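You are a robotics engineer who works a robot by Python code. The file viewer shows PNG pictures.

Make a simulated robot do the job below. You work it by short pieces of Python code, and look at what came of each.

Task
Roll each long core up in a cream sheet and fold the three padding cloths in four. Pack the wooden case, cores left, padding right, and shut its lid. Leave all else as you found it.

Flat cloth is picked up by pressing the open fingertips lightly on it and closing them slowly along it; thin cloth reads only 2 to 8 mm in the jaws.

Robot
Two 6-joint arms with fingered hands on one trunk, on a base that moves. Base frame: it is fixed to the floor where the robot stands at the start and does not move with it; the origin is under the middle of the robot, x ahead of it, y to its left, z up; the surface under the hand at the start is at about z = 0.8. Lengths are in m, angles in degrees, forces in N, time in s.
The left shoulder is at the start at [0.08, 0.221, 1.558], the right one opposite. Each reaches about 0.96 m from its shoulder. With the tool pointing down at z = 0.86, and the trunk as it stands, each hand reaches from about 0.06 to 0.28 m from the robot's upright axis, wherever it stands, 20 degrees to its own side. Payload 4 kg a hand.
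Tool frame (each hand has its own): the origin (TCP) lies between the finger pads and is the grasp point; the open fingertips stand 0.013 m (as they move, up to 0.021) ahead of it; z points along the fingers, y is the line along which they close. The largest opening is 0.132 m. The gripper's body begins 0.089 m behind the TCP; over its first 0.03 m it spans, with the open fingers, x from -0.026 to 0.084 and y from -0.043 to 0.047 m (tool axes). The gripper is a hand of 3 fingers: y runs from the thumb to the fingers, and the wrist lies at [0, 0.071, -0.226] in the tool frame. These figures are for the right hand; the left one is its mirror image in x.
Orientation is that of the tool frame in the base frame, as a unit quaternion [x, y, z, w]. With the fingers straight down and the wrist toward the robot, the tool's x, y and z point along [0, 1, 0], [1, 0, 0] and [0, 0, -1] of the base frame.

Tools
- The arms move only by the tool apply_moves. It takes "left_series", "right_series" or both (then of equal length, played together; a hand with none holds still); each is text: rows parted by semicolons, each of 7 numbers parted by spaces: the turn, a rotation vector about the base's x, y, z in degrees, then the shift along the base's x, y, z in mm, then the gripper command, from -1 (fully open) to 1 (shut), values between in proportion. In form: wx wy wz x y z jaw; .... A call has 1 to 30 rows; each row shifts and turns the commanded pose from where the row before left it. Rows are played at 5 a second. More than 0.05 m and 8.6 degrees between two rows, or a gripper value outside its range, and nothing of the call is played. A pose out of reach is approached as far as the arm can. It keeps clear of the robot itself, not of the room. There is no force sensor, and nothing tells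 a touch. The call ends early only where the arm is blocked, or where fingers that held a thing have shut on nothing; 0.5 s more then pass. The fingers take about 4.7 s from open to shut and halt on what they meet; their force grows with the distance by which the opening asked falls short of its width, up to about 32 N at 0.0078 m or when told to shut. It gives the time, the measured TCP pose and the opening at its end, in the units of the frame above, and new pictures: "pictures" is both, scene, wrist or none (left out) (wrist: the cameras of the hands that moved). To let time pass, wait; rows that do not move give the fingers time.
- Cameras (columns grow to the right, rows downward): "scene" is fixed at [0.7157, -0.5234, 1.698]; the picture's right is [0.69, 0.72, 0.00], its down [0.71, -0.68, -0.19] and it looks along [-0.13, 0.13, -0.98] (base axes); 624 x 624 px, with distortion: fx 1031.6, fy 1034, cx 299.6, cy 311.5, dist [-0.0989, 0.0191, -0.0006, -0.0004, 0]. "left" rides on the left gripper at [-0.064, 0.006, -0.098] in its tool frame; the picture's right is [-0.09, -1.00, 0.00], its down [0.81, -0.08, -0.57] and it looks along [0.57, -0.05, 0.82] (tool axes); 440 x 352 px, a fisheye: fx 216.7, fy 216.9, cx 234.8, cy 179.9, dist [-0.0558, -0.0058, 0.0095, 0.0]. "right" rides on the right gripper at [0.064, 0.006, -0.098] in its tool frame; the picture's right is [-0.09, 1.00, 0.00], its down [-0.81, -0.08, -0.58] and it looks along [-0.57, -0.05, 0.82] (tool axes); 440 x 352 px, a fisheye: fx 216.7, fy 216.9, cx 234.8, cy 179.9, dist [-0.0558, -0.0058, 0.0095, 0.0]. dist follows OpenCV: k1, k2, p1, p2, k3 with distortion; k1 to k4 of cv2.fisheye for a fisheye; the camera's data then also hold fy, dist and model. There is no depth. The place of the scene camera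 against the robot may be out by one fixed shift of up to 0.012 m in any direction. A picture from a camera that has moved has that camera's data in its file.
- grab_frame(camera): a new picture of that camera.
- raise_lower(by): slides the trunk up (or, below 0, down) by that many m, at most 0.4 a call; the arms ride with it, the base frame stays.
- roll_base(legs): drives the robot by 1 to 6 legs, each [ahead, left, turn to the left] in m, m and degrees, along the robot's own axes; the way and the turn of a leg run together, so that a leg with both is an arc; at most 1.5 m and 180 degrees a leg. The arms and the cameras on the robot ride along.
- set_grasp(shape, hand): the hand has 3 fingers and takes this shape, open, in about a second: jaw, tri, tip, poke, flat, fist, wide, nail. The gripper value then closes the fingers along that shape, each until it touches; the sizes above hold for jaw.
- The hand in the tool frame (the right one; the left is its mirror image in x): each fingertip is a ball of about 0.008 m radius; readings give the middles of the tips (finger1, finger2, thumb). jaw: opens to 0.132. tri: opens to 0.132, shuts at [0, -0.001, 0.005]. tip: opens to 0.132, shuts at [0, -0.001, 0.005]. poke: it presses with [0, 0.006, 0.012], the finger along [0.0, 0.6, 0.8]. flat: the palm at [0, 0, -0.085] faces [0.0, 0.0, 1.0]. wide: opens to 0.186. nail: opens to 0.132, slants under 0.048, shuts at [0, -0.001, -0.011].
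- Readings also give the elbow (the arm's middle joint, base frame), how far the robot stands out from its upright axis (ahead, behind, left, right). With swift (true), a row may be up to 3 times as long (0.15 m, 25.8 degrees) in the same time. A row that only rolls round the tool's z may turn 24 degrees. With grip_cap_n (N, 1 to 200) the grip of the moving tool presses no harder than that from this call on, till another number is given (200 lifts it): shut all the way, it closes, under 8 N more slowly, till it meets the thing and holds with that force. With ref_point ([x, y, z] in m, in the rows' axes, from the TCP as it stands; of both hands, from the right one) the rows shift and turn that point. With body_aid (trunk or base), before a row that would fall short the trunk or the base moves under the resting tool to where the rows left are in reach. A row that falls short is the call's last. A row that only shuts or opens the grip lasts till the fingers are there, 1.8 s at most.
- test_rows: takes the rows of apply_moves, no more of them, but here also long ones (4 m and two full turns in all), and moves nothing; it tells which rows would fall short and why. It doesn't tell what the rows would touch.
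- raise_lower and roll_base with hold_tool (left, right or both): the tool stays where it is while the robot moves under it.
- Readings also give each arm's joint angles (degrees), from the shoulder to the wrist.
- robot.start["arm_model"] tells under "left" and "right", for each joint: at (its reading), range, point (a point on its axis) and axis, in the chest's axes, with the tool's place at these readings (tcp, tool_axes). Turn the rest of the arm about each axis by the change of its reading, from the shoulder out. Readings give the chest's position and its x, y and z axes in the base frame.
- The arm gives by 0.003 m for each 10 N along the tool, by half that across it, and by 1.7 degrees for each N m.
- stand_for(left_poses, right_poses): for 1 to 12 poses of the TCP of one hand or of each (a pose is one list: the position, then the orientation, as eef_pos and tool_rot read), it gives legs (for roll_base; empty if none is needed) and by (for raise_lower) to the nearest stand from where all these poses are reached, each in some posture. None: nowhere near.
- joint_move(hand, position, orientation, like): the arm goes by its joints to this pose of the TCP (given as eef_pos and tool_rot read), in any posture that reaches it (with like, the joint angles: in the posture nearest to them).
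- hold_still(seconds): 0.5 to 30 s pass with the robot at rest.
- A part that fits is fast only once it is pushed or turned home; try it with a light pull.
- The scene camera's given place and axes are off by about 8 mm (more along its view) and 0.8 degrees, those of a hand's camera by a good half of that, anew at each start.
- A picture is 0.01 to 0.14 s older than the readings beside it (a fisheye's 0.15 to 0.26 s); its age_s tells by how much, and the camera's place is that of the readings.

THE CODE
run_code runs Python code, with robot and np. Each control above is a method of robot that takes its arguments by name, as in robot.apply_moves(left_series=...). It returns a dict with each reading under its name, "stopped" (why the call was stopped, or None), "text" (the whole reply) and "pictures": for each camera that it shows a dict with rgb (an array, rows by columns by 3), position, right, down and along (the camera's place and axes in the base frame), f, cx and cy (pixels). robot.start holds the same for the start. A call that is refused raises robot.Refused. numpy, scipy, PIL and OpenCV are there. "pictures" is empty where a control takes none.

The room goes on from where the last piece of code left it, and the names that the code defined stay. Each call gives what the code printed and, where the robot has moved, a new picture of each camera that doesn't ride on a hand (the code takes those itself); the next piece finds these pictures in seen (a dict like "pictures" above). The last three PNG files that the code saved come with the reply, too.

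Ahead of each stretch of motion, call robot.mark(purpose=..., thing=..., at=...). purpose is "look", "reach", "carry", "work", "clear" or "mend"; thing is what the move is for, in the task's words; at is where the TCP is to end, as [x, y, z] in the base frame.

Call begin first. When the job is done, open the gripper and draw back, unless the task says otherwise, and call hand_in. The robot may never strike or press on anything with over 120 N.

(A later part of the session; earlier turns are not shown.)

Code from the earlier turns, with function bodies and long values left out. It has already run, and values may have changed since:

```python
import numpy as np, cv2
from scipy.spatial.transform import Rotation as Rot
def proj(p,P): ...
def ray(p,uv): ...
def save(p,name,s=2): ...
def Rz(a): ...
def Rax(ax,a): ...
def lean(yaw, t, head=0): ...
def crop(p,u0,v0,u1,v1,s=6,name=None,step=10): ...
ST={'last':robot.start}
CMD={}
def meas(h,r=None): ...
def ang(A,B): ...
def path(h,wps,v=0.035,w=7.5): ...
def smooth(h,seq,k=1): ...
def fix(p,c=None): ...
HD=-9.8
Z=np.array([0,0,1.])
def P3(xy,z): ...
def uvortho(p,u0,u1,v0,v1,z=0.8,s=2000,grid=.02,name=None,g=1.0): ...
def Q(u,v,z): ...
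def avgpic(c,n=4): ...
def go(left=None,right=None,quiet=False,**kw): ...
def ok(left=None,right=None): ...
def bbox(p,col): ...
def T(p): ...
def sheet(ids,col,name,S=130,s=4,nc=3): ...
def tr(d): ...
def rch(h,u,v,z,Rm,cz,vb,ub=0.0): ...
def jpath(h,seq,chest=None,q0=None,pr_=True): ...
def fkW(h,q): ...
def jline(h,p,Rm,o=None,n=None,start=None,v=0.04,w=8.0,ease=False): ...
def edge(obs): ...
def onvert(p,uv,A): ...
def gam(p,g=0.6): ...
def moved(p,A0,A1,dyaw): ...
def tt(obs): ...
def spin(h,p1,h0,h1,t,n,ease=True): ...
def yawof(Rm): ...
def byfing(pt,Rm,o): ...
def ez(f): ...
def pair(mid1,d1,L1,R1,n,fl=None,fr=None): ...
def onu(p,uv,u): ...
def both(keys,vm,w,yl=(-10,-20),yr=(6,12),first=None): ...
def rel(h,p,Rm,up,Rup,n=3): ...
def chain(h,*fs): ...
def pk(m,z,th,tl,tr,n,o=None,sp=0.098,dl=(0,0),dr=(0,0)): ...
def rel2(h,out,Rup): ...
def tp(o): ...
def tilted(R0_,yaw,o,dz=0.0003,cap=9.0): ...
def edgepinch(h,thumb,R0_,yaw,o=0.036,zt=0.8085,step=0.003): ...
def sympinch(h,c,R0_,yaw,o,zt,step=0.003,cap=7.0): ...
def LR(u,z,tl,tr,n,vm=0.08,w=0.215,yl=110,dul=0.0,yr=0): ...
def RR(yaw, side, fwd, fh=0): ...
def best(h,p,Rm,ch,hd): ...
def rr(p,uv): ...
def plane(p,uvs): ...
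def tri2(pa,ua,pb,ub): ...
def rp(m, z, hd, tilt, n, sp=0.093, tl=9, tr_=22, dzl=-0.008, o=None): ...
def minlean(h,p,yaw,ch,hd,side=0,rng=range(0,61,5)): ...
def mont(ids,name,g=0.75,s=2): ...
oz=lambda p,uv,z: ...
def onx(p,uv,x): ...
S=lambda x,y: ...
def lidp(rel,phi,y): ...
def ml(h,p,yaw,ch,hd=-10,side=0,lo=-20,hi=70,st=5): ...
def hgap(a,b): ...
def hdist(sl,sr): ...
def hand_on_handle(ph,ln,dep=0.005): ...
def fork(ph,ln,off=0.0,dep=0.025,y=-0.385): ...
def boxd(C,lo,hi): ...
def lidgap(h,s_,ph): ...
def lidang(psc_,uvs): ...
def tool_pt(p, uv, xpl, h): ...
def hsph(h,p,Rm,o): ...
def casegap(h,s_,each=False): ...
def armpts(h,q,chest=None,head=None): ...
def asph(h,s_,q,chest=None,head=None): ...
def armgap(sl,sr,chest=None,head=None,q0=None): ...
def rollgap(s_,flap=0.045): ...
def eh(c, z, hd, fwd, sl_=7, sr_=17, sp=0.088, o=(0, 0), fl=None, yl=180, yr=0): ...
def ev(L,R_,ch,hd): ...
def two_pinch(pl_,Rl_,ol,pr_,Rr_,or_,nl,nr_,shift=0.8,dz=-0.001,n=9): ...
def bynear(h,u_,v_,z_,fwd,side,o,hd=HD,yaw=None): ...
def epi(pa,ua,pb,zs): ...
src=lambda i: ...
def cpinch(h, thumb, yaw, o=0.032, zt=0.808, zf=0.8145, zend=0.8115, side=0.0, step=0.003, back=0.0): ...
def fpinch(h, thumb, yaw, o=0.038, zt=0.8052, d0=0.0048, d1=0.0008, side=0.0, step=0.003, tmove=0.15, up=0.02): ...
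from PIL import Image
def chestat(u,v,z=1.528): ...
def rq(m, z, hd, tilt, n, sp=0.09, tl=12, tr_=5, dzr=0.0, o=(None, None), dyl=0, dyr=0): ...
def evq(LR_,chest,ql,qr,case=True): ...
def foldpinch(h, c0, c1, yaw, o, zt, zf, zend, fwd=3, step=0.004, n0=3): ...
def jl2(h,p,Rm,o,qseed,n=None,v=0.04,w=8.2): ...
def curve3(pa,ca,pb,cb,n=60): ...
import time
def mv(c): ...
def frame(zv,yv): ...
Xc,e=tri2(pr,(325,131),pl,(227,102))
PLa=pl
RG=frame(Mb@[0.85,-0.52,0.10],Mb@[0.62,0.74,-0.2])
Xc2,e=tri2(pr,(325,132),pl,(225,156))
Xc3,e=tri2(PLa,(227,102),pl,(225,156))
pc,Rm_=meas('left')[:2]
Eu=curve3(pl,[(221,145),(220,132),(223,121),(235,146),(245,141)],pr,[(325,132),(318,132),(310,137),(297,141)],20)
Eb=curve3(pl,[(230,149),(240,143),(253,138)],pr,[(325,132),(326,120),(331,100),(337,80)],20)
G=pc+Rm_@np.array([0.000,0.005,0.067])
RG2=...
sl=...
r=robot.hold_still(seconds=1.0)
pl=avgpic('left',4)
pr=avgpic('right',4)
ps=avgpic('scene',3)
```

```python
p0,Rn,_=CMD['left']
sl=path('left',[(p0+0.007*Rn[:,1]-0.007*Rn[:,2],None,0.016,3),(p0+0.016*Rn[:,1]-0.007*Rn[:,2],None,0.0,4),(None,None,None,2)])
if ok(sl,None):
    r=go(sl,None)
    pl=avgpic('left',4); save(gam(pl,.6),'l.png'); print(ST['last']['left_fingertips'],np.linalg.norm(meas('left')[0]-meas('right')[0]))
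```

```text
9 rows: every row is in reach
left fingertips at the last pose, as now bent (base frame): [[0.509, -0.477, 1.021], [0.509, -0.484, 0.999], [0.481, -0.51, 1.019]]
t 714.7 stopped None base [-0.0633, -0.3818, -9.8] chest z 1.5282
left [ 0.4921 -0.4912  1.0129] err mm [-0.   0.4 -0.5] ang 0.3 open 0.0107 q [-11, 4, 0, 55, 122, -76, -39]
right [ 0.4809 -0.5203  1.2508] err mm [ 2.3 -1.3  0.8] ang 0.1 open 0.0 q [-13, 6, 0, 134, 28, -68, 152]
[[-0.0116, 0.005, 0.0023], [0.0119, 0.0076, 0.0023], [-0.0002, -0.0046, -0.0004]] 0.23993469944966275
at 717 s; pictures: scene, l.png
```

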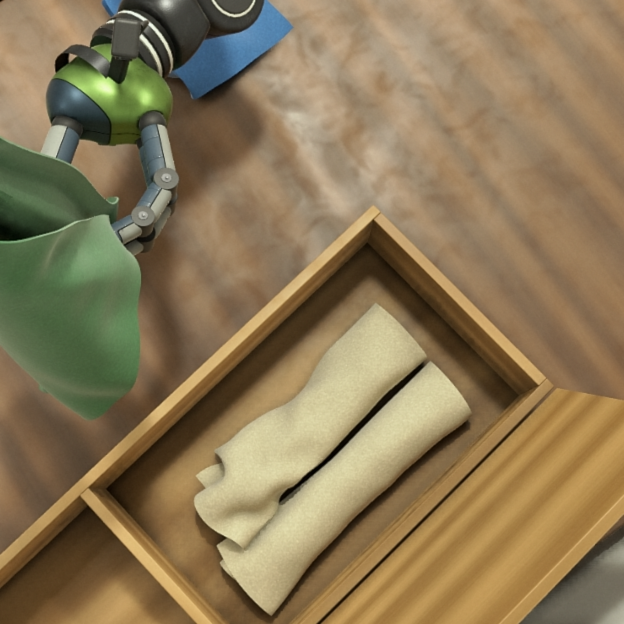

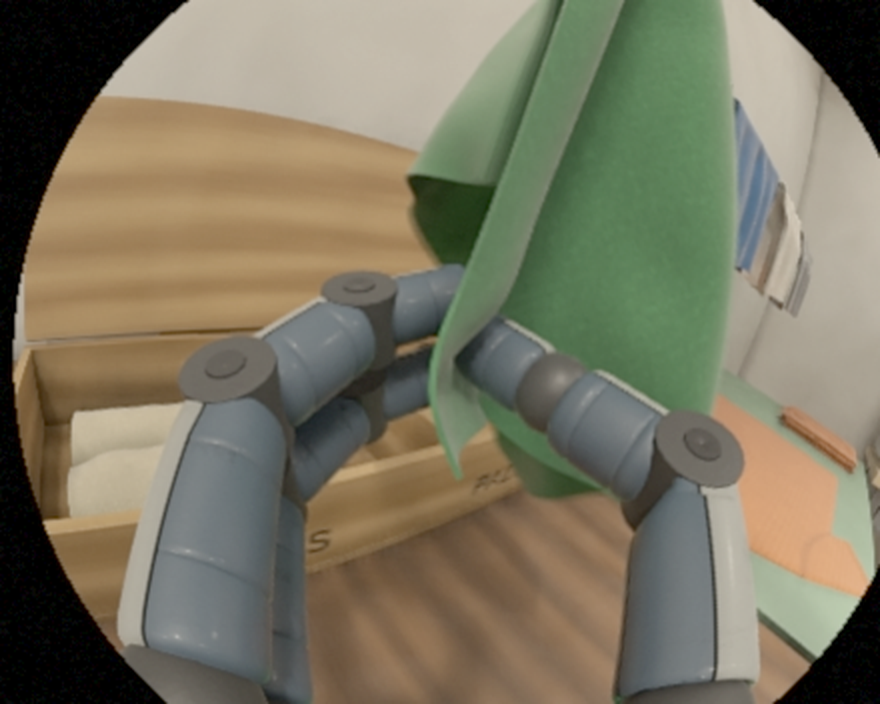

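```python
for bv in (-0.385,-0.47):
  for ph in (-25,-35,-45,-55):
    print('bv',bv,'ph',ph)
    for z in (0.812,0.93):
        evq(rq(Q(0.40,-0.47,0),z,HD+ph,12 if z>0.9 else 0,1,tl=12,tr_=5),chestat(0,bv),[-40,10,0,70,-30,-90,-56],[-10,-10,0,90,30,-70,110],False)
```

```text
bv -0.385 ph -25
[-58, 5, 0, 69, -39, -91, -48] 0.000 [-7, -1, 0, 77, 41, -63, 109] 0.000 gap [-0.012] 
[-63, 6, 0, 86, -50, -112, -60] 0.000 [0, -8, 0, 101, 50, -76, 112] 0.000 gap [-0.031] 
bv -0.385 ph -35
[-57, 2, 0, 73, -41, -84, -56] 0.000 [-7, -4, 0, 80, 39, -57, 118] 0.000 gap [0.005] 
[-63, 2, 0, 90, -52, -104, -67] 0.000 [0, -11, 0, 104, 47, -69, 119] 0.000 gap [-0.011] 
bv -0.385 ph -45
[-55, 0, 0, 76, -43, -77, -65] 0.000 [-7, -6, 0, 83, 35, -51, 128] 0.000 gap [0.023] 
[-61, -2, 0, 95, -53, -96, -75] 0.000 [-1, -14, 0, 107, 43, -61, 127] 0.000 gap [0.011] 
bv -0.385 ph -55
[-52, -2, 0, 78, -43, -69, -75] 0.000 [-8, -9, 0, 85, 30, -45, 139] 0.000 gap [0.033] 
[-60, -5, 0, 98, -53, -86, -82] 0.000 [-3, -18, 0, 110, 37, -52, 137] 0.000 gap [0.028] 
bv -0.47 ph -25
[-50, -6, 0, 82, -41, -87, -55] 0.000 [-20, 2, 0, 74, 38, -55, 120] 0.000 gap [0.012] 
[-56, -6, 0, 98, -52, -108, -65] 0.000 [-15, -6, 0, 99, 46, -66, 122] 0.000 gap [-0.002] 
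bv -0.47 ph -35
[-48, -8, 0, 84, -42, -79, -63] 0.000 [-20, -1, 0, 77, 34, -49, 131] 0.000 gap [0.026] 
[-56, -9, 0, 102, -53, -99, -72] 0.000 [-16, -9, 0, 102, 41, -58, 131] 0.000 gap [0.02] 
bv -0.47 ph -45
[-45, -10, 0, 86, -43, -70, -73] 0.000 [-21, -3, 0, 80, 28, -44, 144] 0.000 gap [0.037] 
[-54, -13, 0, 105, -53, -89, -79] 0.000 [-18, -12, 0, 105, 33, -51, 143] 0.000 gap [0.032] 
bv -0.47 ph -55
[-42, -12, 0, 87, -42, -61, -83] 0.000 [-23, -5, 0, 82, 19, -39, 159] 0.000 gap [0.041] 
[-51, -16, 0, 108, -52, -79, -87] 0.000 [-21, -15, 0, 108, 22, -44, 158] 0.000 gap [0.041]
at 717 s; pictures: none, as the robot has not moved
```

```python
PH=-48; SC=np.array([0.42,-0.465])
def FF(s,z,tl,tr_,n,W=0.228,ph=None,sc=None,yr=-92,hr=73,dsl=0.0,dzl=0.0,o=None):
    ph=PH if ph is None else ph; sc=SC if sc is None else sc
    a_=Rz(HD+ph)@np.array([1,0,0.]); w_=Rz(HD+ph+90)@np.array([1,0,0.]); c=Q(sc[0],sc[1],z)+s*a_
    return (c+W/2*w_+dsl*a_+dzl*Z,lean(HD+ph,tl,HD+ph+10),o,n),(c-W/2*w_,lean(HD+ph+yr,tr_,HD+ph+hr),o,n)
for bu in (0,-0.06):
  print('base u',bu)
  ql=[-20,-10,0,110,0,-90,-20]; qr=[-13,-10,0,134,28,-68,152]
  for k in [(-0.08,1.11,55,25),(-0.08,1.11,65,15),(-0.055,1.03,50,20),(0.015,0.975,45,25),(0.085,0.935,42,28),(0.027,0.906,38,28),(-0.033,0.851,28,25),(-0.055,0.823,22,22)]:
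    evq(FF(*k,1),chestat(bu,-0.385),ql,qr)
```

```text
base u 0
[-19, -13, 0, 133, -1, -104, -26] 0.000 [-29, -50, 0, 147, 10, -37, 163] 0.041 gap [0.115] case 0.282 0.291
[-17, -19, 0, 134, 3, -89, -27] 0.000 [-28, -42, 0, 147, 9, -57, 166] 0.056 gap [0.113] case 0.281 0.293
[-22, -10, 0, 119, -3, -97, -24] 0.000 [-15, -45, 0, 138, 29, -39, 140] 0.000 gap [0.11] case 0.209 0.212
[-28, 1, 0, 100, -5, -95, -19] 0.000 [13, -38, 0, 124, 60, -52, 100] 0.000 gap [0.112] case 0.153 0.156
[-31, 13, 0, 79, -6, -89, -15] 0.000 [27, -28, 0, 111, 68, -62, 87] 0.000 gap [0.114] case 0.098 0.115
[-29, 7, 0, 84, -7, -91, -17] 0.000 [18, -34, 0, 109, 73, -51, 81] 0.000 gap [0.114] case 0.086 0.086
[-27, 5, 0, 78, -9, -94, -19] 0.000 [-3, -37, 0, 102, 81, -30, 77] 0.000 gap [0.111] case 0.032 0.032
[-26, 7, 0, 72, -10, -95, -20] 0.000 [-15, -35, 0, 97, 83, -19, 80] 0.000 gap [0.11] case 0.005 0.004
base u -0.06
[-16, -4, 0, 125, 0, -105, -29] 0.000 [-17, -38, 0, 147, 23, -48, 149] 0.000 gap [0.115] case 0.282 0.291
[-13, -10, 0, 126, 4, -90, -30] 0.000 [-18, -30, 0, 147, 17, -66, 158] 0.003 gap [0.113] case 0.281 0.293
[-19, -2, 0, 111, -3, -97, -27] 0.000 [-10, -34, 0, 134, 31, -48, 138] 0.000 gap [0.11] case 0.209 0.212
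[-24, 9, 0, 90, -5, -93, -22] 0.000 [9, -29, 0, 120, 55, -51, 108] 0.000 gap [0.112] case 0.153 0.156
[-27, 22, 0, 66, -6, -85, -18] 0.000 [21, -20, 0, 106, 65, -57, 93] 0.000 gap [0.114] case 0.098 0.115
[-25, 16, 0, 72, -7, -88, -20] 0.000 [13, -26, 0, 105, 69, -47, 89] 0.000 gap [0.114] case 0.086 0.086
[-24, 14, 0, 66, -9, -91, -22] 0.000 [-2, -29, 0, 98, 74, -32, 86] 0.000 gap [0.111] case 0.032 0.032
[-23, 16, 0, 59, -11, -91, -22] 0.000 [-9, -28, 0, 94, 73, -24, 89] 0.000 gap [0.11] case 0.005 0.004
at 717 s; pictures: none, as the robot has not moved
```

```python
SC=np.array([0.475,-0.45])
K=[FF(-0.085,1.115,58,24,1,hr=60),FF(-0.085,1.075,55,22,3,hr=60),FF(-0.055,1.03,50,20,3,hr=55),FF(0.015,0.975,45,20,4,hr=50),FF(0.085,0.935,42,20,5,hr=50),FF(0.09,0.913,41,20,2,hr=50),FF(0.027,0.906,38,22,3,hr=55),FF(-0.011,0.881,32,22,2,hr=60),FF(-0.033,0.851,28,22,2,hr=65),FF(-0.055,0.826,22,22,2,hr=70)]
ql=[-20,-10,0,110,0,-90,-20]; qr=[-13,-10,0,134,28,-68,152]
for k in K: evq(k,chestat(0,-0.387),ql,qr)
# spread: swing about the midpoint
pl0,Rl0,_=CMD['left']; pr0,Rr0,_=CMD['right']; (pl1,Rl1,_,_),(pr1,Rr1,_,_)=K[0]
N=18; jl=jl2('left',pl1,Rl1,0.0,ql,n=N); jr=jl2('right',pr1,Rr1,0.0,qr,n=N)
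d0=pl0-pr0; d1=pl1-pr1; m0=(pl0+pr0)/2; m1=(pl1+pr1)/2; rv=np.cross(d0,d1); rv=rv/np.linalg.norm(rv)*np.arccos(d0@d1/np.linalg.norm(d0)/np.linalg.norm(d1))
sl=[];sr=[]
for i in range(N):
    f=(i+1)/N; d=Rot.from_rotvec(rv*f).apply(d0/np.linalg.norm(d0))*(np.linalg.norm(d0)+(0.228-np.linalg.norm(d0))*min(1,3*f)); m=m0+(m1-m0)*f+0.035*np.sin(np.pi*f)*Z
    sl.append((m+d/2,jl[i][1],0.0)); sr.append((m-d/2,jr[i][1],0.0))
_=jpath('left',sl[::3]); _=jpath('right',sr[::3]); print(armgap(sl,sr)); print(max(ang(a[1],b[1]) for a,b in zip(sl[:-1],sl[1:])))
full_l=chain('left',lambda:sl,lambda:path('left',[k[0] for k in K[1:]])); full_r=chain('right',lambda:sr,lambda:path('right',[k[1] for k in K[1:]]))
print(ok(sl,sr)); print(ok(full_l[1::2],full_r[1::2]))
```

```text
[-12, -7, 0, 128, 2, -101, -32] 0.000 [-34, -36, 0, 147, -2, -50, 170] 0.009 gap [0.111] case 0.253 0.295
[-12, -8, 0, 123, 1, -98, -32] 0.000 [-33, -36, 0, 142, -1, -46, 169] 0.000 gap [0.109] case 0.221 0.256
[-16, -3, 0, 112, -2, -97, -29] 0.000 [-24, -34, 0, 135, 9, -43, 157] 0.000 gap [0.106] case 0.176 0.211
[-22, 7, 0, 92, -5, -93, -24] 0.000 [-6, -29, 0, 123, 30, -44, 129] 0.000 gap [0.103] case 0.112 0.156
[-26, 20, 0, 70, -6, -86, -19] 0.000 [7, -21, 0, 111, 43, -49, 111] 0.000 gap [0.103] case 0.058 0.116
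[-26, 22, 0, 63, -6, -83, -19] 0.000 [8, -20, 0, 106, 46, -47, 107] 0.000 gap [0.103] case 0.039 0.094
[-24, 14, 0, 75, -7, -89, -22] 0.000 [-1, -27, 0, 109, 47, -36, 110] 0.000 gap [0.105] case 0.061 0.087
[-22, 12, 0, 74, -8, -92, -24] 0.000 [-9, -29, 0, 106, 49, -28, 110] 0.000 gap [0.106] case 0.062 0.062
[-22, 12, 0, 69, -9, -91, -24] 0.000 [-13, -29, 0, 100, 57, -22, 104] 0.000 gap [0.108] case 0.032 0.032
[-21, 14, 0, 63, -11, -92, -24] 0.000 [-17, -28, 0, 95, 68, -17, 97] 0.000 gap [0.109] case 0.008 0.007
jl2: target error right 0.0114 [-35. -37.   0. 147.  -3. -50. 171.]
[ 0.568 -0.393  1.021] [-7, 7, 0, 53, 114, -82, -40] 0.000
[ 0.563 -0.371  1.046] [2, 10, 0, 59, 91, -95, -41] 0.000
[ 0.557 -0.352  1.069] [6, 10, 0, 72, 73, -103, -42] 0.000
[ 0.547 -0.335  1.088] [7, 8, 0, 88, 56, -107, -43] 0.000
[ 0.535 -0.322  1.102] [4, 4, 0, 105, 38, -108, -43] 0.000
[ 0.517 -0.314  1.11 ] [-3, -3, 0, 121, 18, -105, -39] 0.000
[ 0.545 -0.435  1.253] [-12, 5, 0, 135, 27, -70, 153] 0.000
[ 0.5   -0.447  1.255] [-13, 1, 0, 143, 24, -76, 157] 0.000
[ 0.458 -0.457  1.247] [-14, -4, 0, 147, 21, -78, 160] 0.016
[ 0.419 -0.464  1.226] [-17, -13, 0, 147, 17, -76, 160] 0.054
[ 0.383 -0.467  1.191] [-21, -23, 0, 147, 12, -68, 161] 0.067
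[ 0.352 -0.466  1.147] [-29, -32, 0, 147, 4, -57, 165] 0.045
[0.197 0.198 0.199 0.197 0.196 0.195 0.193 0.192 0.191 0.19  0.186 0.18
 0.172 0.163 0.153 0.14  0.126 0.112]
7.671779668391606
18 rows: right hand would fall short: row 6, 7, 8, 9, 10, 11, 12, 13 (row 6: joint 3 at its end (1 is at the shoulder); short by 0.006 m and 0.0 degrees; the last pose is in reach with the trunk moved by 0.05 m; with body_aid the robot looks for a place from which the rows are in reach)
left fingertips at the last pose, as now bent (base frame): [[0.436, -0.402, 1.116], [0.456, -0.39, 1.121], [0.441, -0.388, 1.111]]
right fingertips at the last pose, as now bent (base frame): [[0.257, -0.526, 1.111], [0.247, -0.504, 1.108], [0.257, -0.511, 1.114]]
False
22 rows: right hand would fall short: row 3, 4, 5, 6, 7, 8, 9, 10 (row 3: joint 3 at its end (1 is at the shoulder); short by 0.006 m and 0.0 degrees; another posture of the arm reaches the last pose; with body_aid the robot looks for a place from which the rows are in reach)
left fingertips at the last pose, as now bent (base frame): [[0.451, -0.428, 0.825], [0.473, -0.417, 0.827], [0.456, -0.413, 0.825]]
right fingertips at the last pose, as now bent (base frame): [[0.272, -0.552, 0.821], [0.262, -0.53, 0.82], [0.273, -0.537, 0.825]]
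False
at 722 s; pictures: scene
```

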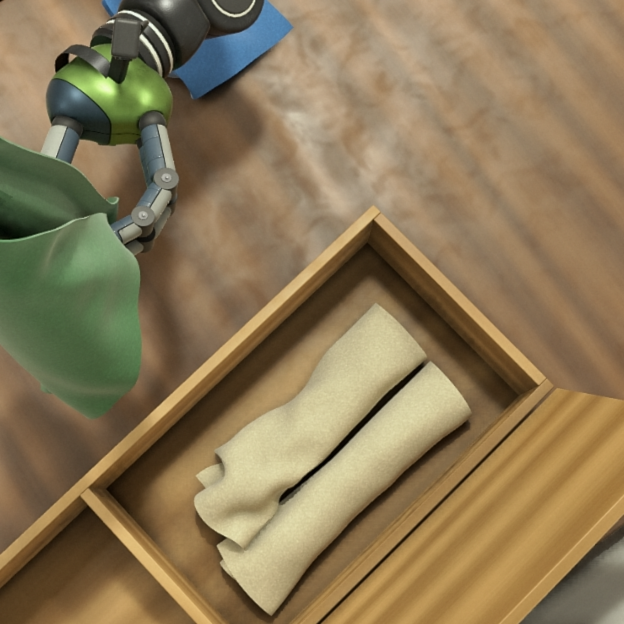

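```python
SC=np.array([0.485,-0.45])
K0=FF(-0.075,1.105,58,20,1,hr=62,yr=-88)
(pl1,Rl1,_,_),(pr1,Rr1,_,_)=K0
N=18; jl=jl2('left',pl1,Rl1,0.0,ql,n=N); jr=jl2('right',pr1,Rr1,0.0,qr,n=N)
d1=pl1-pr1; m1=(pl1+pr1)/2; rv=np.cross(d0,d1); rv=rv/np.linalg.norm(rv)*np.arccos(d0@d1/np.linalg.norm(d0)/np.linalg.norm(d1))
sl=[];sr=[]
for i in range(N):
    f=(i+1)/N; fs=1-(1-f)**1.5; d=Rot.from_rotvec(rv*fs).apply(d0/np.linalg.norm(d0))*(np.linalg.norm(d0)+(0.228-np.linalg.norm(d0))*min(1,3*f)); m=m0+(m1-m0)*f**1.5+0.008*np.sin(np.pi*f)*Z
    sl.append((m+d/2,jl[i][1],0.0)); sr.append((m-d/2,jr[i][1],0.0))
_=jpath('left',sl[::3]); _=jpath('right',sr[::3]); print(armgap(sl,sr))
if ok(sl,sr):
    robot.mark(purpose='work',thing='spread the green padding cloth',at=pr1.tolist())
    r=go(sl+[sl[-1]]*3,sr+[sr[-1]]*3); time.sleep(2)
    pl=avgpic('left',4); pr=avgpic('right',4)
    Image.fromarray(np.hstack([gam(pl,0.7)['rgb'],gam(pr,0.7)['rgb']])).resize((1760,704),Image.LANCZOS).save('b.png')
```

```text
[ 0.577 -0.391  1.018] [-7, 9, 0, 49, 114, -83, -41] 0.000
[ 0.593 -0.367  1.037] [2, 16, 0, 48, 91, -95, -45] 0.000
[ 0.594 -0.348  1.06 ] [6, 17, 0, 60, 72, -101, -46] 0.000
[ 0.585 -0.335  1.081] [6, 14, 0, 79, 55, -105, -45] 0.000
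[ 0.567 -0.327  1.097] [3, 9, 0, 99, 38, -107, -43] 0.000
[ 0.54  -0.321  1.106] [-4, 0, 0, 117, 18, -104, -38] 0.000
[ 0.548 -0.439  1.248] [-11, 5, 0, 135, 29, -70, 151] 0.000
[ 0.509 -0.46   1.231] [-10, -1, 0, 140, 29, -72, 151] 0.000
[ 0.471 -0.472  1.206] [-9, -8, 0, 144, 28, -72, 150] 0.000
[ 0.436 -0.478  1.176] [-11, -16, 0, 146, 26, -69, 149] 0.000
[ 0.403 -0.478  1.146] [-14, -23, 0, 146, 23, -65, 149] 0.000
[ 0.371 -0.474  1.118] [-20, -28, 0, 146, 17, -60, 152] 0.000
[0.197 0.198 0.2   0.2   0.198 0.195 0.194 0.193 0.192 0.192 0.189 0.182
 0.172 0.16  0.149 0.136 0.123 0.11 ]
18 rows: every row is in reach
left fingertips at the last pose, as now bent (base frame): [[0.45, -0.412, 1.106], [0.471, -0.4, 1.111], [0.456, -0.398, 1.101]]
right fingertips at the last pose, as now bent (base frame): [[0.272, -0.536, 1.101], [0.26, -0.515, 1.099], [0.272, -0.521, 1.104]]
t 731.0 stopped None base [-0.0633, -0.3818, -9.8] chest z 1.5282
left [ 0.4579 -0.4014  1.1042] err mm [ 0.1  0.4 -0.8] ang 0.1 open 0.008 q [-12, -7, 0, 126, 2, -100, -32]
right [ 0.2669 -0.5241  1.106 ] err mm [ 2.  -0.8  1. ] ang 0.3 open 0.0 q [-26, -32, 0, 146, 10, -57, 158]
at 732 s; pictures: scene, b.png
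```

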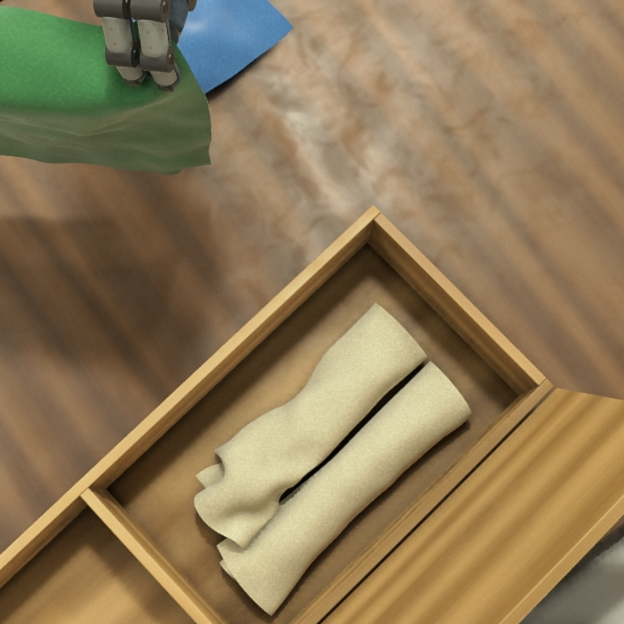

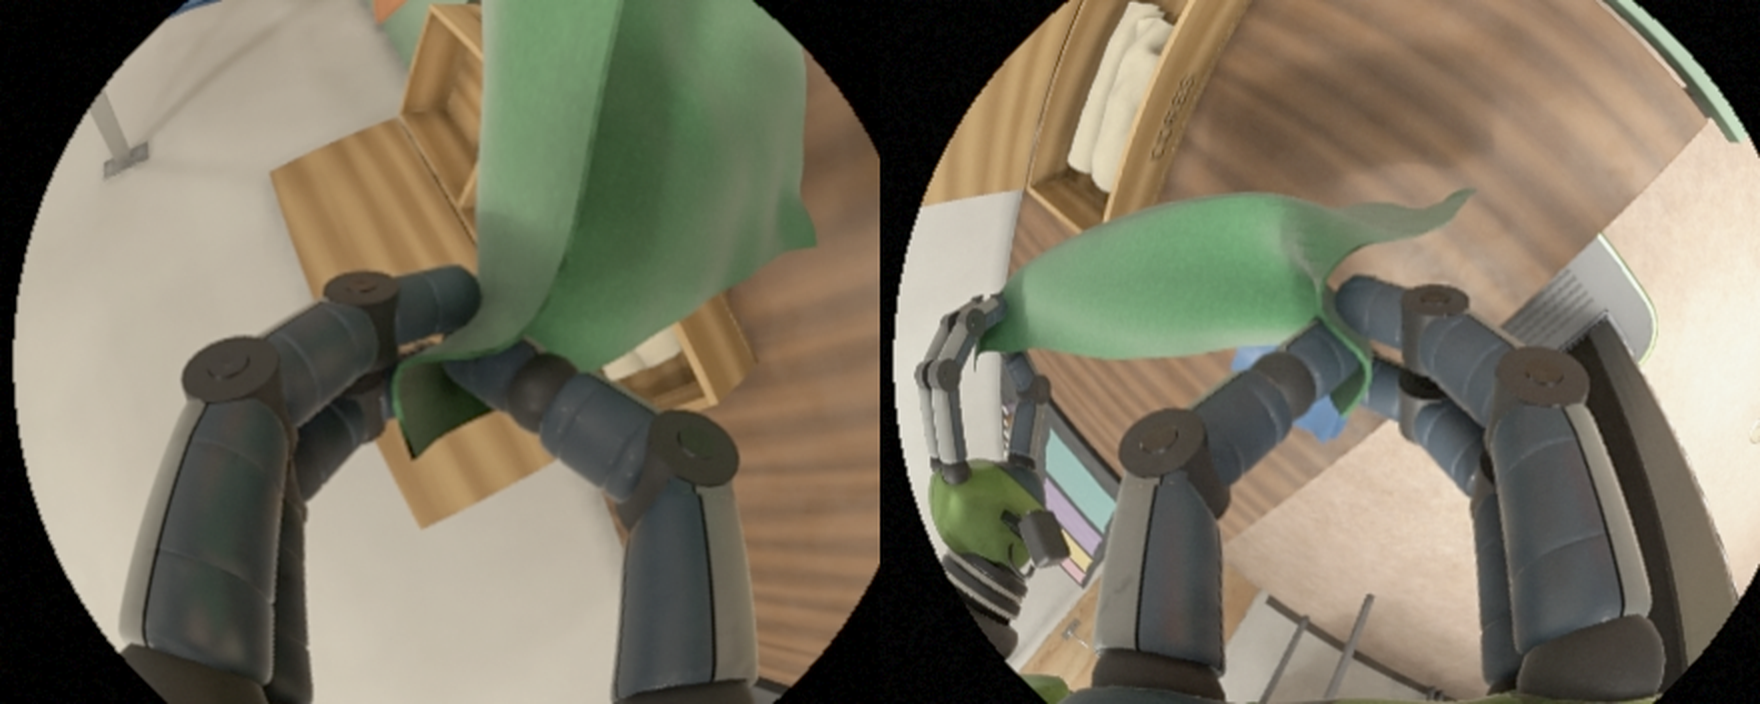

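```python
ps=avgpic('scene',3)
a_=Rz(HD+PH)@np.array([1,0,0.]); w_=Rz(HD+PH+90)@np.array([1,0,0.]); C_=Q(SC[0],SC[1],0)
def SW(X): return np.array([(X-C_)@a_,(X-C_)@w_,X[2]]).round(3)
X,e=tri2(pl,(408,122),ps,(211,164)); print('left bottom',SW(X),e,np.linalg.norm(X-meas('left')[0]))
d=ray(fix(pr),(298,95))[0]; c=fix(pr)['position']
for t in np.arange(0.26,0.38,0.02): Y=c+t*d; print(SW(Y),np.linalg.norm(Y-meas('right')[0]).round(3),np.linalg.norm(Y-X).round(3),proj(fix(pl),Y).round())
print(SW(meas('left')[0]),SW(meas('right')[0]))
```

```text
left bottom [-0.1    0.121  0.843] 0.00021205191192834406 0.26280678985766914
[-0.04  -0.139  0.945] 0.167 0.286 [-10000. -10000.]
[-0.041 -0.139  0.925] 0.186 0.278 [-10000. -10000.]
[-0.042 -0.138  0.905] 0.205 0.272 [-10000. -10000.]
[-0.043 -0.137  0.885] 0.225 0.268 [-10000. -10000.]
[-0.044 -0.137  0.865] 0.244 0.264 [-10000. -10000.]
[-0.045 -0.136  0.845] 0.264 0.263 [-10000. -10000.]
[-0.075  0.114  1.104] [-0.073 -0.113  1.106]
at 732 s; pictures: none, as the robot has not moved
```

```python
K=[FF(-0.075,1.070,56,20,3,hr=60,yr=-88),FF(-0.03,1.047,53,20,3,hr=57,yr=-88),FF(0.03,0.990,48,20,4,hr=52,yr=-88),FF(0.098,0.940,44,20,5,hr=50,yr=-88)]
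sl=smooth('left',path('left',[k[0] for k in K]),1); sr=smooth('right',path('right',[k[1] for k in K]),1)
print(min(casegap('left',s) for s in sl))
if ok(sl,sr):
    robot.mark(purpose='work',thing='first fold of the green padding cloth',at=sr[-1][0].tolist())
    r=go(sl,sr); time.sleep(0.5)
    pl=avgpic('left',3); pr=avgpic('right',3); ps=avgpic('scene',3)
    Image.fromarray(np.hstack([gam(pl,0.7)['rgb'],gam(pr,0.7)['rgb']])).resize((1760,704),Image.LANCZOS).save('b.png')
    A=[uvortho(p,0.24,0.66,-0.66,-0.24,z=0.803,s=1500,grid=.02) for p in (pl,pr)]; Image.fromarray(np.hstack(A)).save('o.png')
```

```text
0.050704727342959395
15 rows: every row is in reach
left fingertips at the last pose, as now bent (base frame): [[0.543, -0.559, 0.939], [0.564, -0.548, 0.944], [0.548, -0.545, 0.938]]
right fingertips at the last pose, as now bent (base frame): [[0.364, -0.683, 0.937], [0.353, -0.662, 0.933], [0.365, -0.668, 0.939]]
t 735.8 stopped None base [-0.0633, -0.3818, -9.8] chest z 1.5282
left [ 0.55   -0.5481  0.9384] err mm [-0.   0.1 -1.6] ang 0.2 open 0.0078 q [-26, 20, 0, 69, -5, -84, -19]
right [ 0.3588 -0.6714  0.9409] err mm [ 1.7 -1.7  0.9] ang 0.2 open 0.0 q [10, -19, 0, 111, 44, -54, 107]
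at 736 s; pictures: scene, b.png, o.png
```

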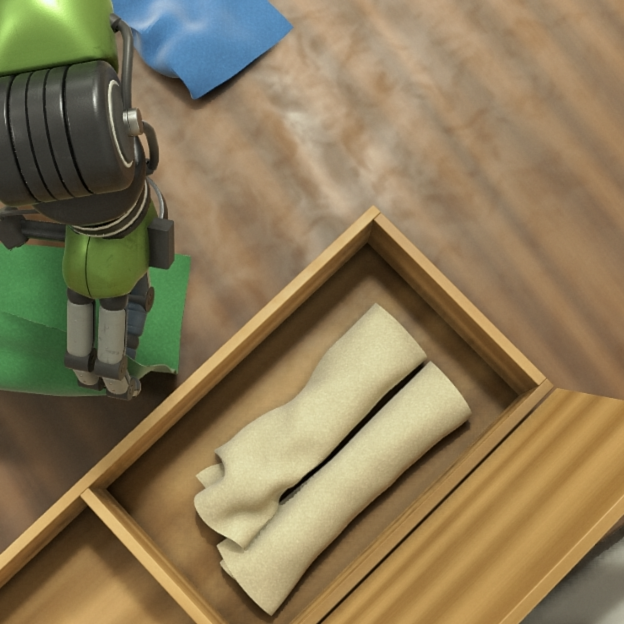

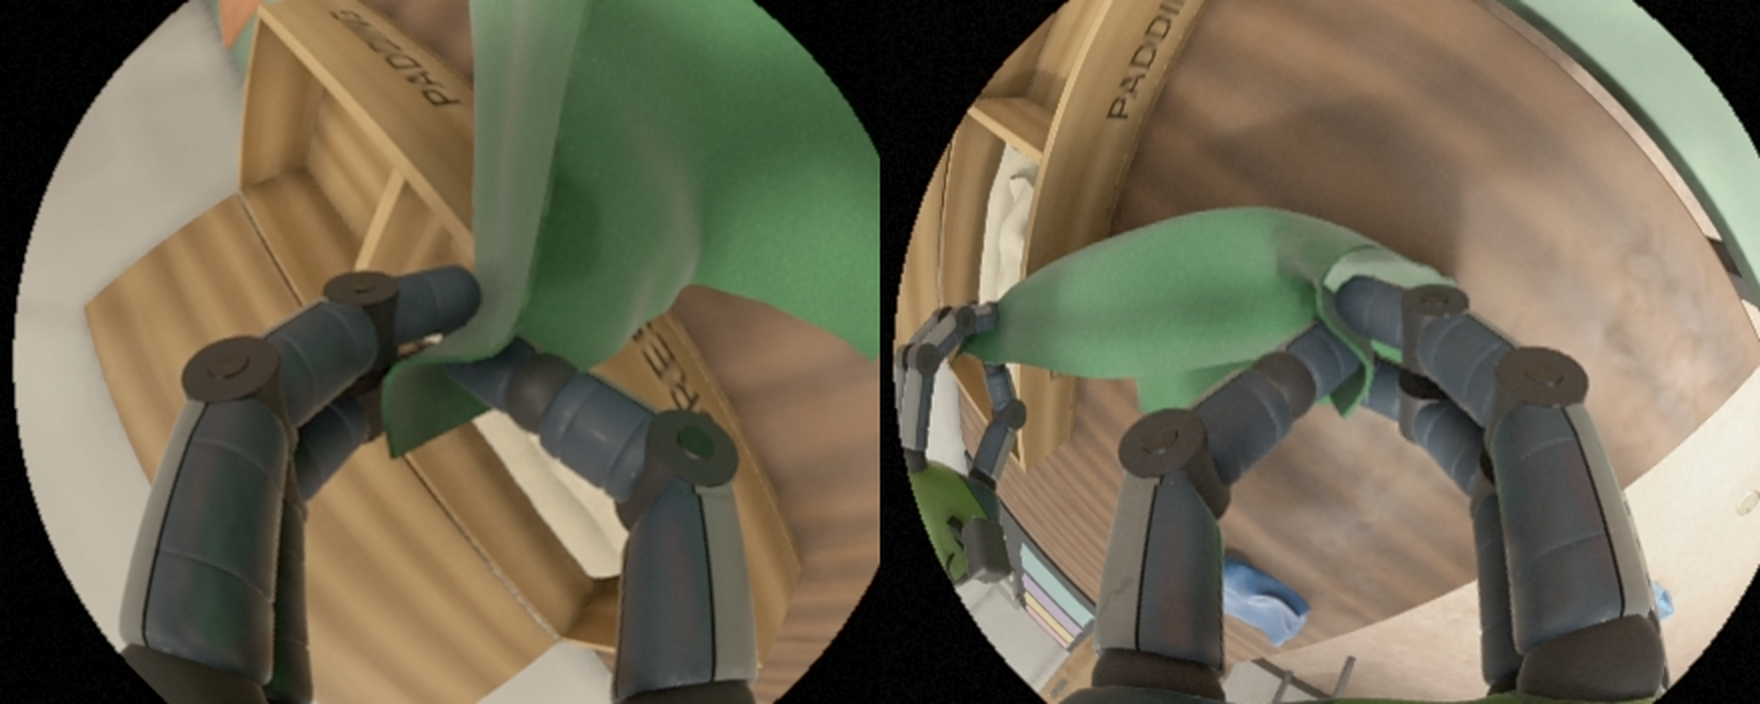

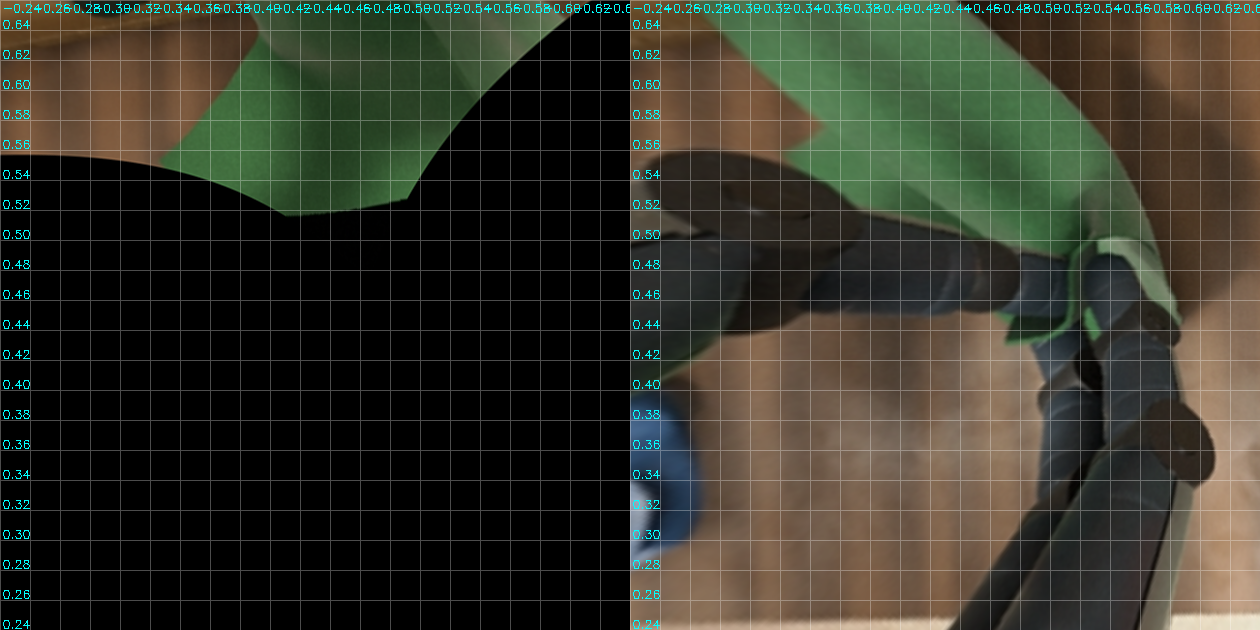

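```python
for uv in [(190,255),(60,247),(2,244),(178,370)]: print(uv,SW(oz(ps,uv,0.803)))
for uv in [(436,179),(345,143)]: print('l',uv,SW(oz(pl,uv,0.803)))
for uv in [(130,205),(288,143),(258,180),(247,178)]: print('r',uv,SW(oz(pr,uv,0.803)))
crop(gam(pr,.6),190,100,330,220,7,'a.png')
```

```text
(190, 255) [-0.024  0.119  0.803]
(60, 247) [-0.003  0.003  0.803]
(2, 244) [ 0.007 -0.049  0.803]
(178, 370) [0.078 0.136 0.803]
l (436, 179) [-0.035  0.114  0.803]
l (345, 143) [0.072 0.135 0.803]
r (130, 205) [-0.031  0.127  0.803]
r (288, 143) [ 0.087 -0.137  0.803]
r (258, 180) [ 0.038 -0.102  0.803]
r (247, 178) [ 0.04  -0.088  0.803]
at 736 s; pictures: a.png
```

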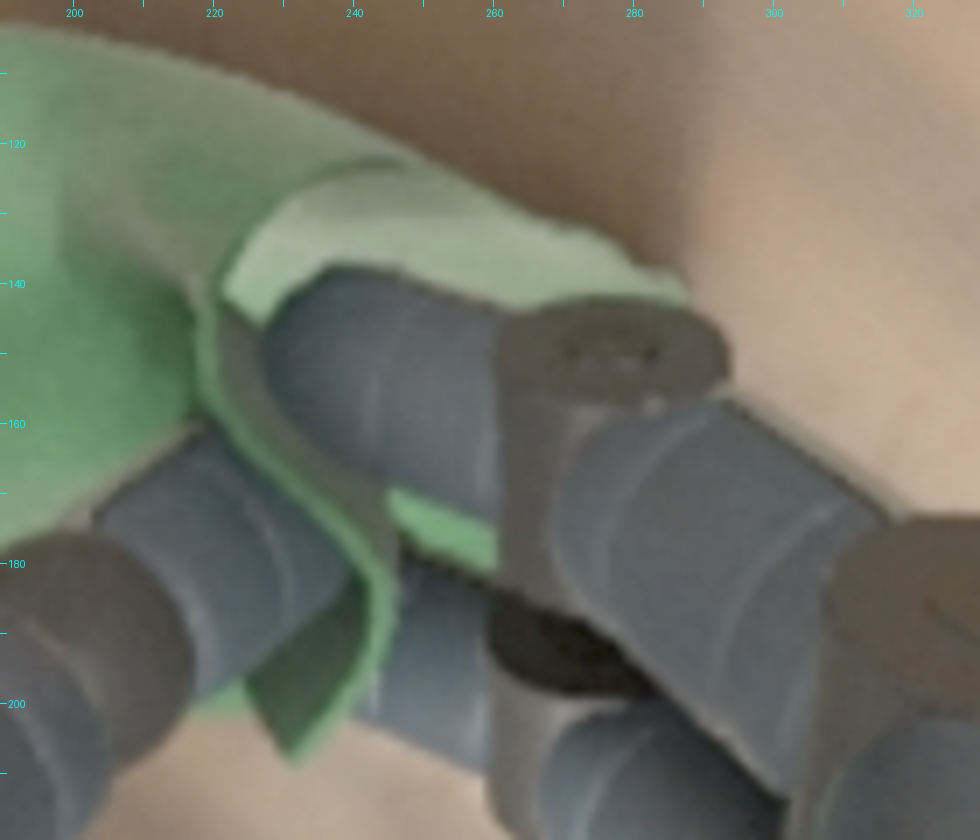

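```python
def SWp(s,w,z): return P3(C_+s*a_+w*w_,z)
RLk=lean(HD+PH+4,42,HD+PH+10); RRk=lean(HD+PH-84,20,HD+PH+45)
sl=smooth('left',path('left',[(SWp(0.112,0.090,0.935),RLk,None,3),(SWp(0.128,0.082,0.918),None,None,3)]),1)
sr=smooth('right',path('right',[(SWp(0.127,-0.137,0.935),RRk,None,3),(SWp(0.152,-0.144,0.918),None,None,3)]),1)
print([round(casegap('left',s),3) for s in sl]); _=jpath('right',sr[-1:])
if ok(sl,sr):
    r=go(sl,sr); time.sleep(0.3)
    pl=avgpic('left',3); pr=avgpic('right',3); ps=avgpic('scene',3)
    Image.fromarray(np.hstack([gam(pl,0.7)['rgb'],gam(pr,0.7)['rgb']])).resize((1760,704),Image.LANCZOS).save('b.png')
```

```text
[np.float64(0.052), np.float64(0.054), np.float64(0.054), np.float64(0.05), np.float64(0.045), np.float64(0.04)]
[ 0.48  -0.659  0.918] [20, -13, 0, 102, 49, -62, 93] 0.000
6 rows: every row is in reach
left fingertips at the last pose, as now bent (base frame): [[0.533, -0.602, 0.917], [0.553, -0.589, 0.921], [0.536, -0.587, 0.917]]
right fingertips at the last pose, as now bent (base frame): [[0.368, -0.745, 0.915], [0.355, -0.725, 0.91], [0.368, -0.729, 0.916]]
t 738.5 stopped None base [-0.0633, -0.3818, -9.8] chest z 1.5282
left [ 0.5387 -0.5897  0.9169] err mm [-0.2  0.9 -1.1] ang 0.2 open 0.0078 q [-30, 26, 0, 58, -4, -81, -12]
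right [ 0.362  -0.7328  0.9182] err mm [ 1.5 -1.5  0.2] ang 0.3 open 0.0 q [20, -14, 0, 103, 49, -62, 93]
at 739 s; pictures: scene, b.png
```

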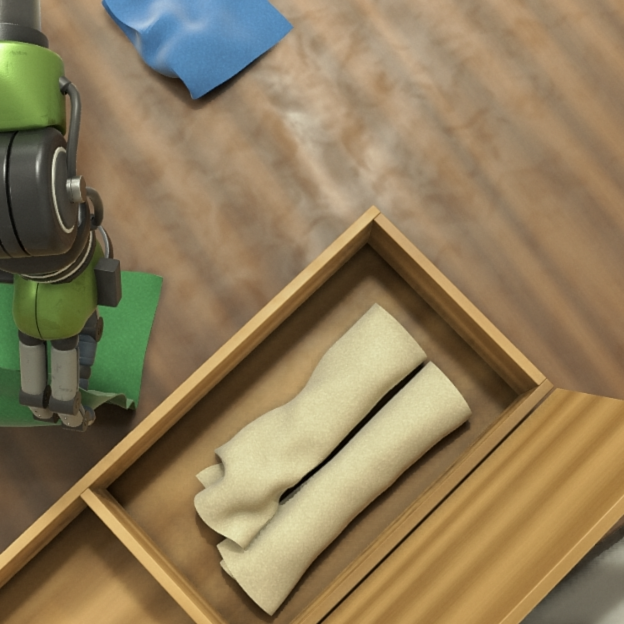

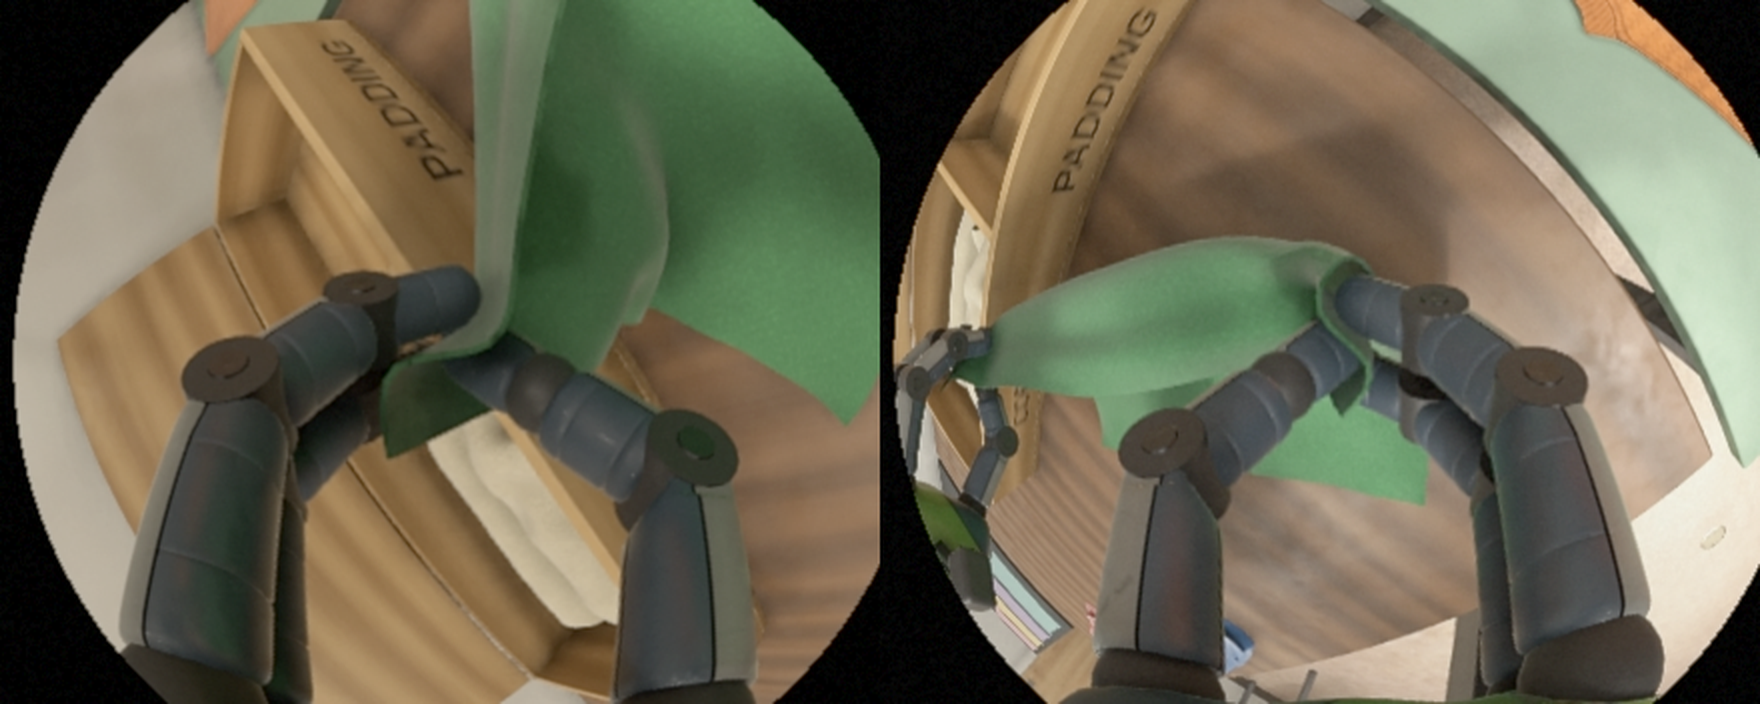

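```python
BLs=[oz(ps,(163,277),0.803),oz(pl,(423.5,212.5),0.803),oz(pr,(112,223),0.803)]; BRs=oz(pr,(272.5,252.5),0.803)
print([SW(b) for b in BLs],SW(BRs),np.linalg.norm(BLs[0]-BRs))
print(SW(oz(ps,(135,408),0.803)),SW(oz(pl,(325,154),0.803)),SW(oz(pr,(272,225),0.803)))
# held corners in tool frames (ray at distance near the tips)
for h,p,uv in (('left',pl,(194,229)),('right',pr,(232,208))):
    pc,Rm_=meas(h)[:2]; v=fix(p); d=ray(v,uv)[0]
    print(h,[((v['position']+t*d-pc)@Rm_).round(3).tolist() for t in (0.09,0.10,0.11,0.12)])
print(SW(meas('left')[0]),SW(meas('right')[0]))
```

```text
[array([0.001, 0.101, 0.803]), array([-0.013,  0.098,  0.803]), array([-0.009,  0.108,  0.803])] [ 0.008 -0.172  0.803] 0.2726591968110428
[0.119 0.108 0.803] [0.107 0.106 0.803] [ 0.051 -0.165  0.803]
left [[0.007, 0.015, -0.033], [0.015, 0.016, -0.027], [0.022, 0.017, -0.02], [0.03, 0.018, -0.014]]
right [[0.003, -0.001, -0.029], [-0.004, -0.001, -0.021], [-0.011, -0.002, -0.014], [-0.018, -0.003, -0.007]]
[0.127 0.082 0.917] [ 0.154 -0.143  0.918]
at 739 s; pictures: none, as the robot has not moved
```

```python
KL=[((0.095,0.082,0.908),39,2),((0.062,0.083,0.886),35,2),((0.040,0.083,0.857),31,2),((0.030,0.083,0.833),28,2)]
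KR=[((0.112,-0.144,0.912),20,48,2),((0.072,-0.145,0.890),21,52,2),((0.044,-0.145,0.858),22,56,2),((0.028,-0.145,0.833),22,60,2)]
sl=smooth('left',path('left',[(SWp(*p),lean(HD+PH+3,t,HD+PH+8),None,n) for p,t,n in KL]),1)
sr=smooth('right',path('right',[(SWp(*p),lean(HD+PH-84,t,HD+PH+hh),None,n) for p,t,hh,n in KR]),1)
_=jpath('right',sr[::2]); print([round(np.linalg.norm(x[0]-y[0]),3) for x,y in zip(sl,sr)])
if ok(sl,sr):
    robot.mark(purpose='work',thing='first fold of the green padding cloth',at=sr[-1][0].tolist())
    r=go(sl,sr); time.sleep(0.3)
    pl=avgpic('left',3); pr=avgpic('right',3); ps=avgpic('scene',3)
    Image.fromarray(np.hstack([gam(pl,0.7)['rgb'],gam(pr,0.7)['rgb']])).resize((1760,704),Image.LANCZOS).save('b.png')
    A=[uvortho(p,0.30,0.68,-0.70,-0.30,z=0.806,s=1700,grid=.02) for p in (pl,pr)]; Image.fromarray(np.hstack(A)).save('o.png')
```

```text
[ 0.466 -0.644  0.915] [18, -15, 0, 104, 49, -60, 93] 0.000
[ 0.439 -0.615  0.901] [15, -20, 0, 105, 51, -55, 92] 0.000
[ 0.416 -0.59   0.874] [12, -23, 0, 102, 57, -49, 87] 0.000
[ 0.401 -0.574  0.845] [10, -24, 0, 97, 62, -45, 81] 0.000
[np.float64(0.227), np.float64(0.227), np.float64(0.227), np.float64(0.228), np.float64(0.228), np.float64(0.228), np.float64(0.228), np.float64(0.228)]
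8 rows: every row is in reach
left fingertips at the last pose, as now bent (base frame): [[0.481, -0.518, 0.831], [0.502, -0.507, 0.834], [0.485, -0.504, 0.833]]
right fingertips at the last pose, as now bent (base frame): [[0.301, -0.64, 0.829], [0.288, -0.62, 0.826], [0.301, -0.624, 0.832]]
t 740.7 stopped None base [-0.0633, -0.3818, -9.8] chest z 1.5282
left [ 0.4868 -0.506   0.8314] err mm [-0.7  1.1 -1.6] ang 0.2 open 0.0072 q [-27, 22, 0, 51, -6, -85, -16]
right [ 0.2946 -0.6279  0.8339] err mm [ 1.  -1.   0.9] ang 0.2 open 0.0 q [9, -25, 0, 95, 65, -44, 79]
at 741 s; pictures: scene, b.png, o.png
```

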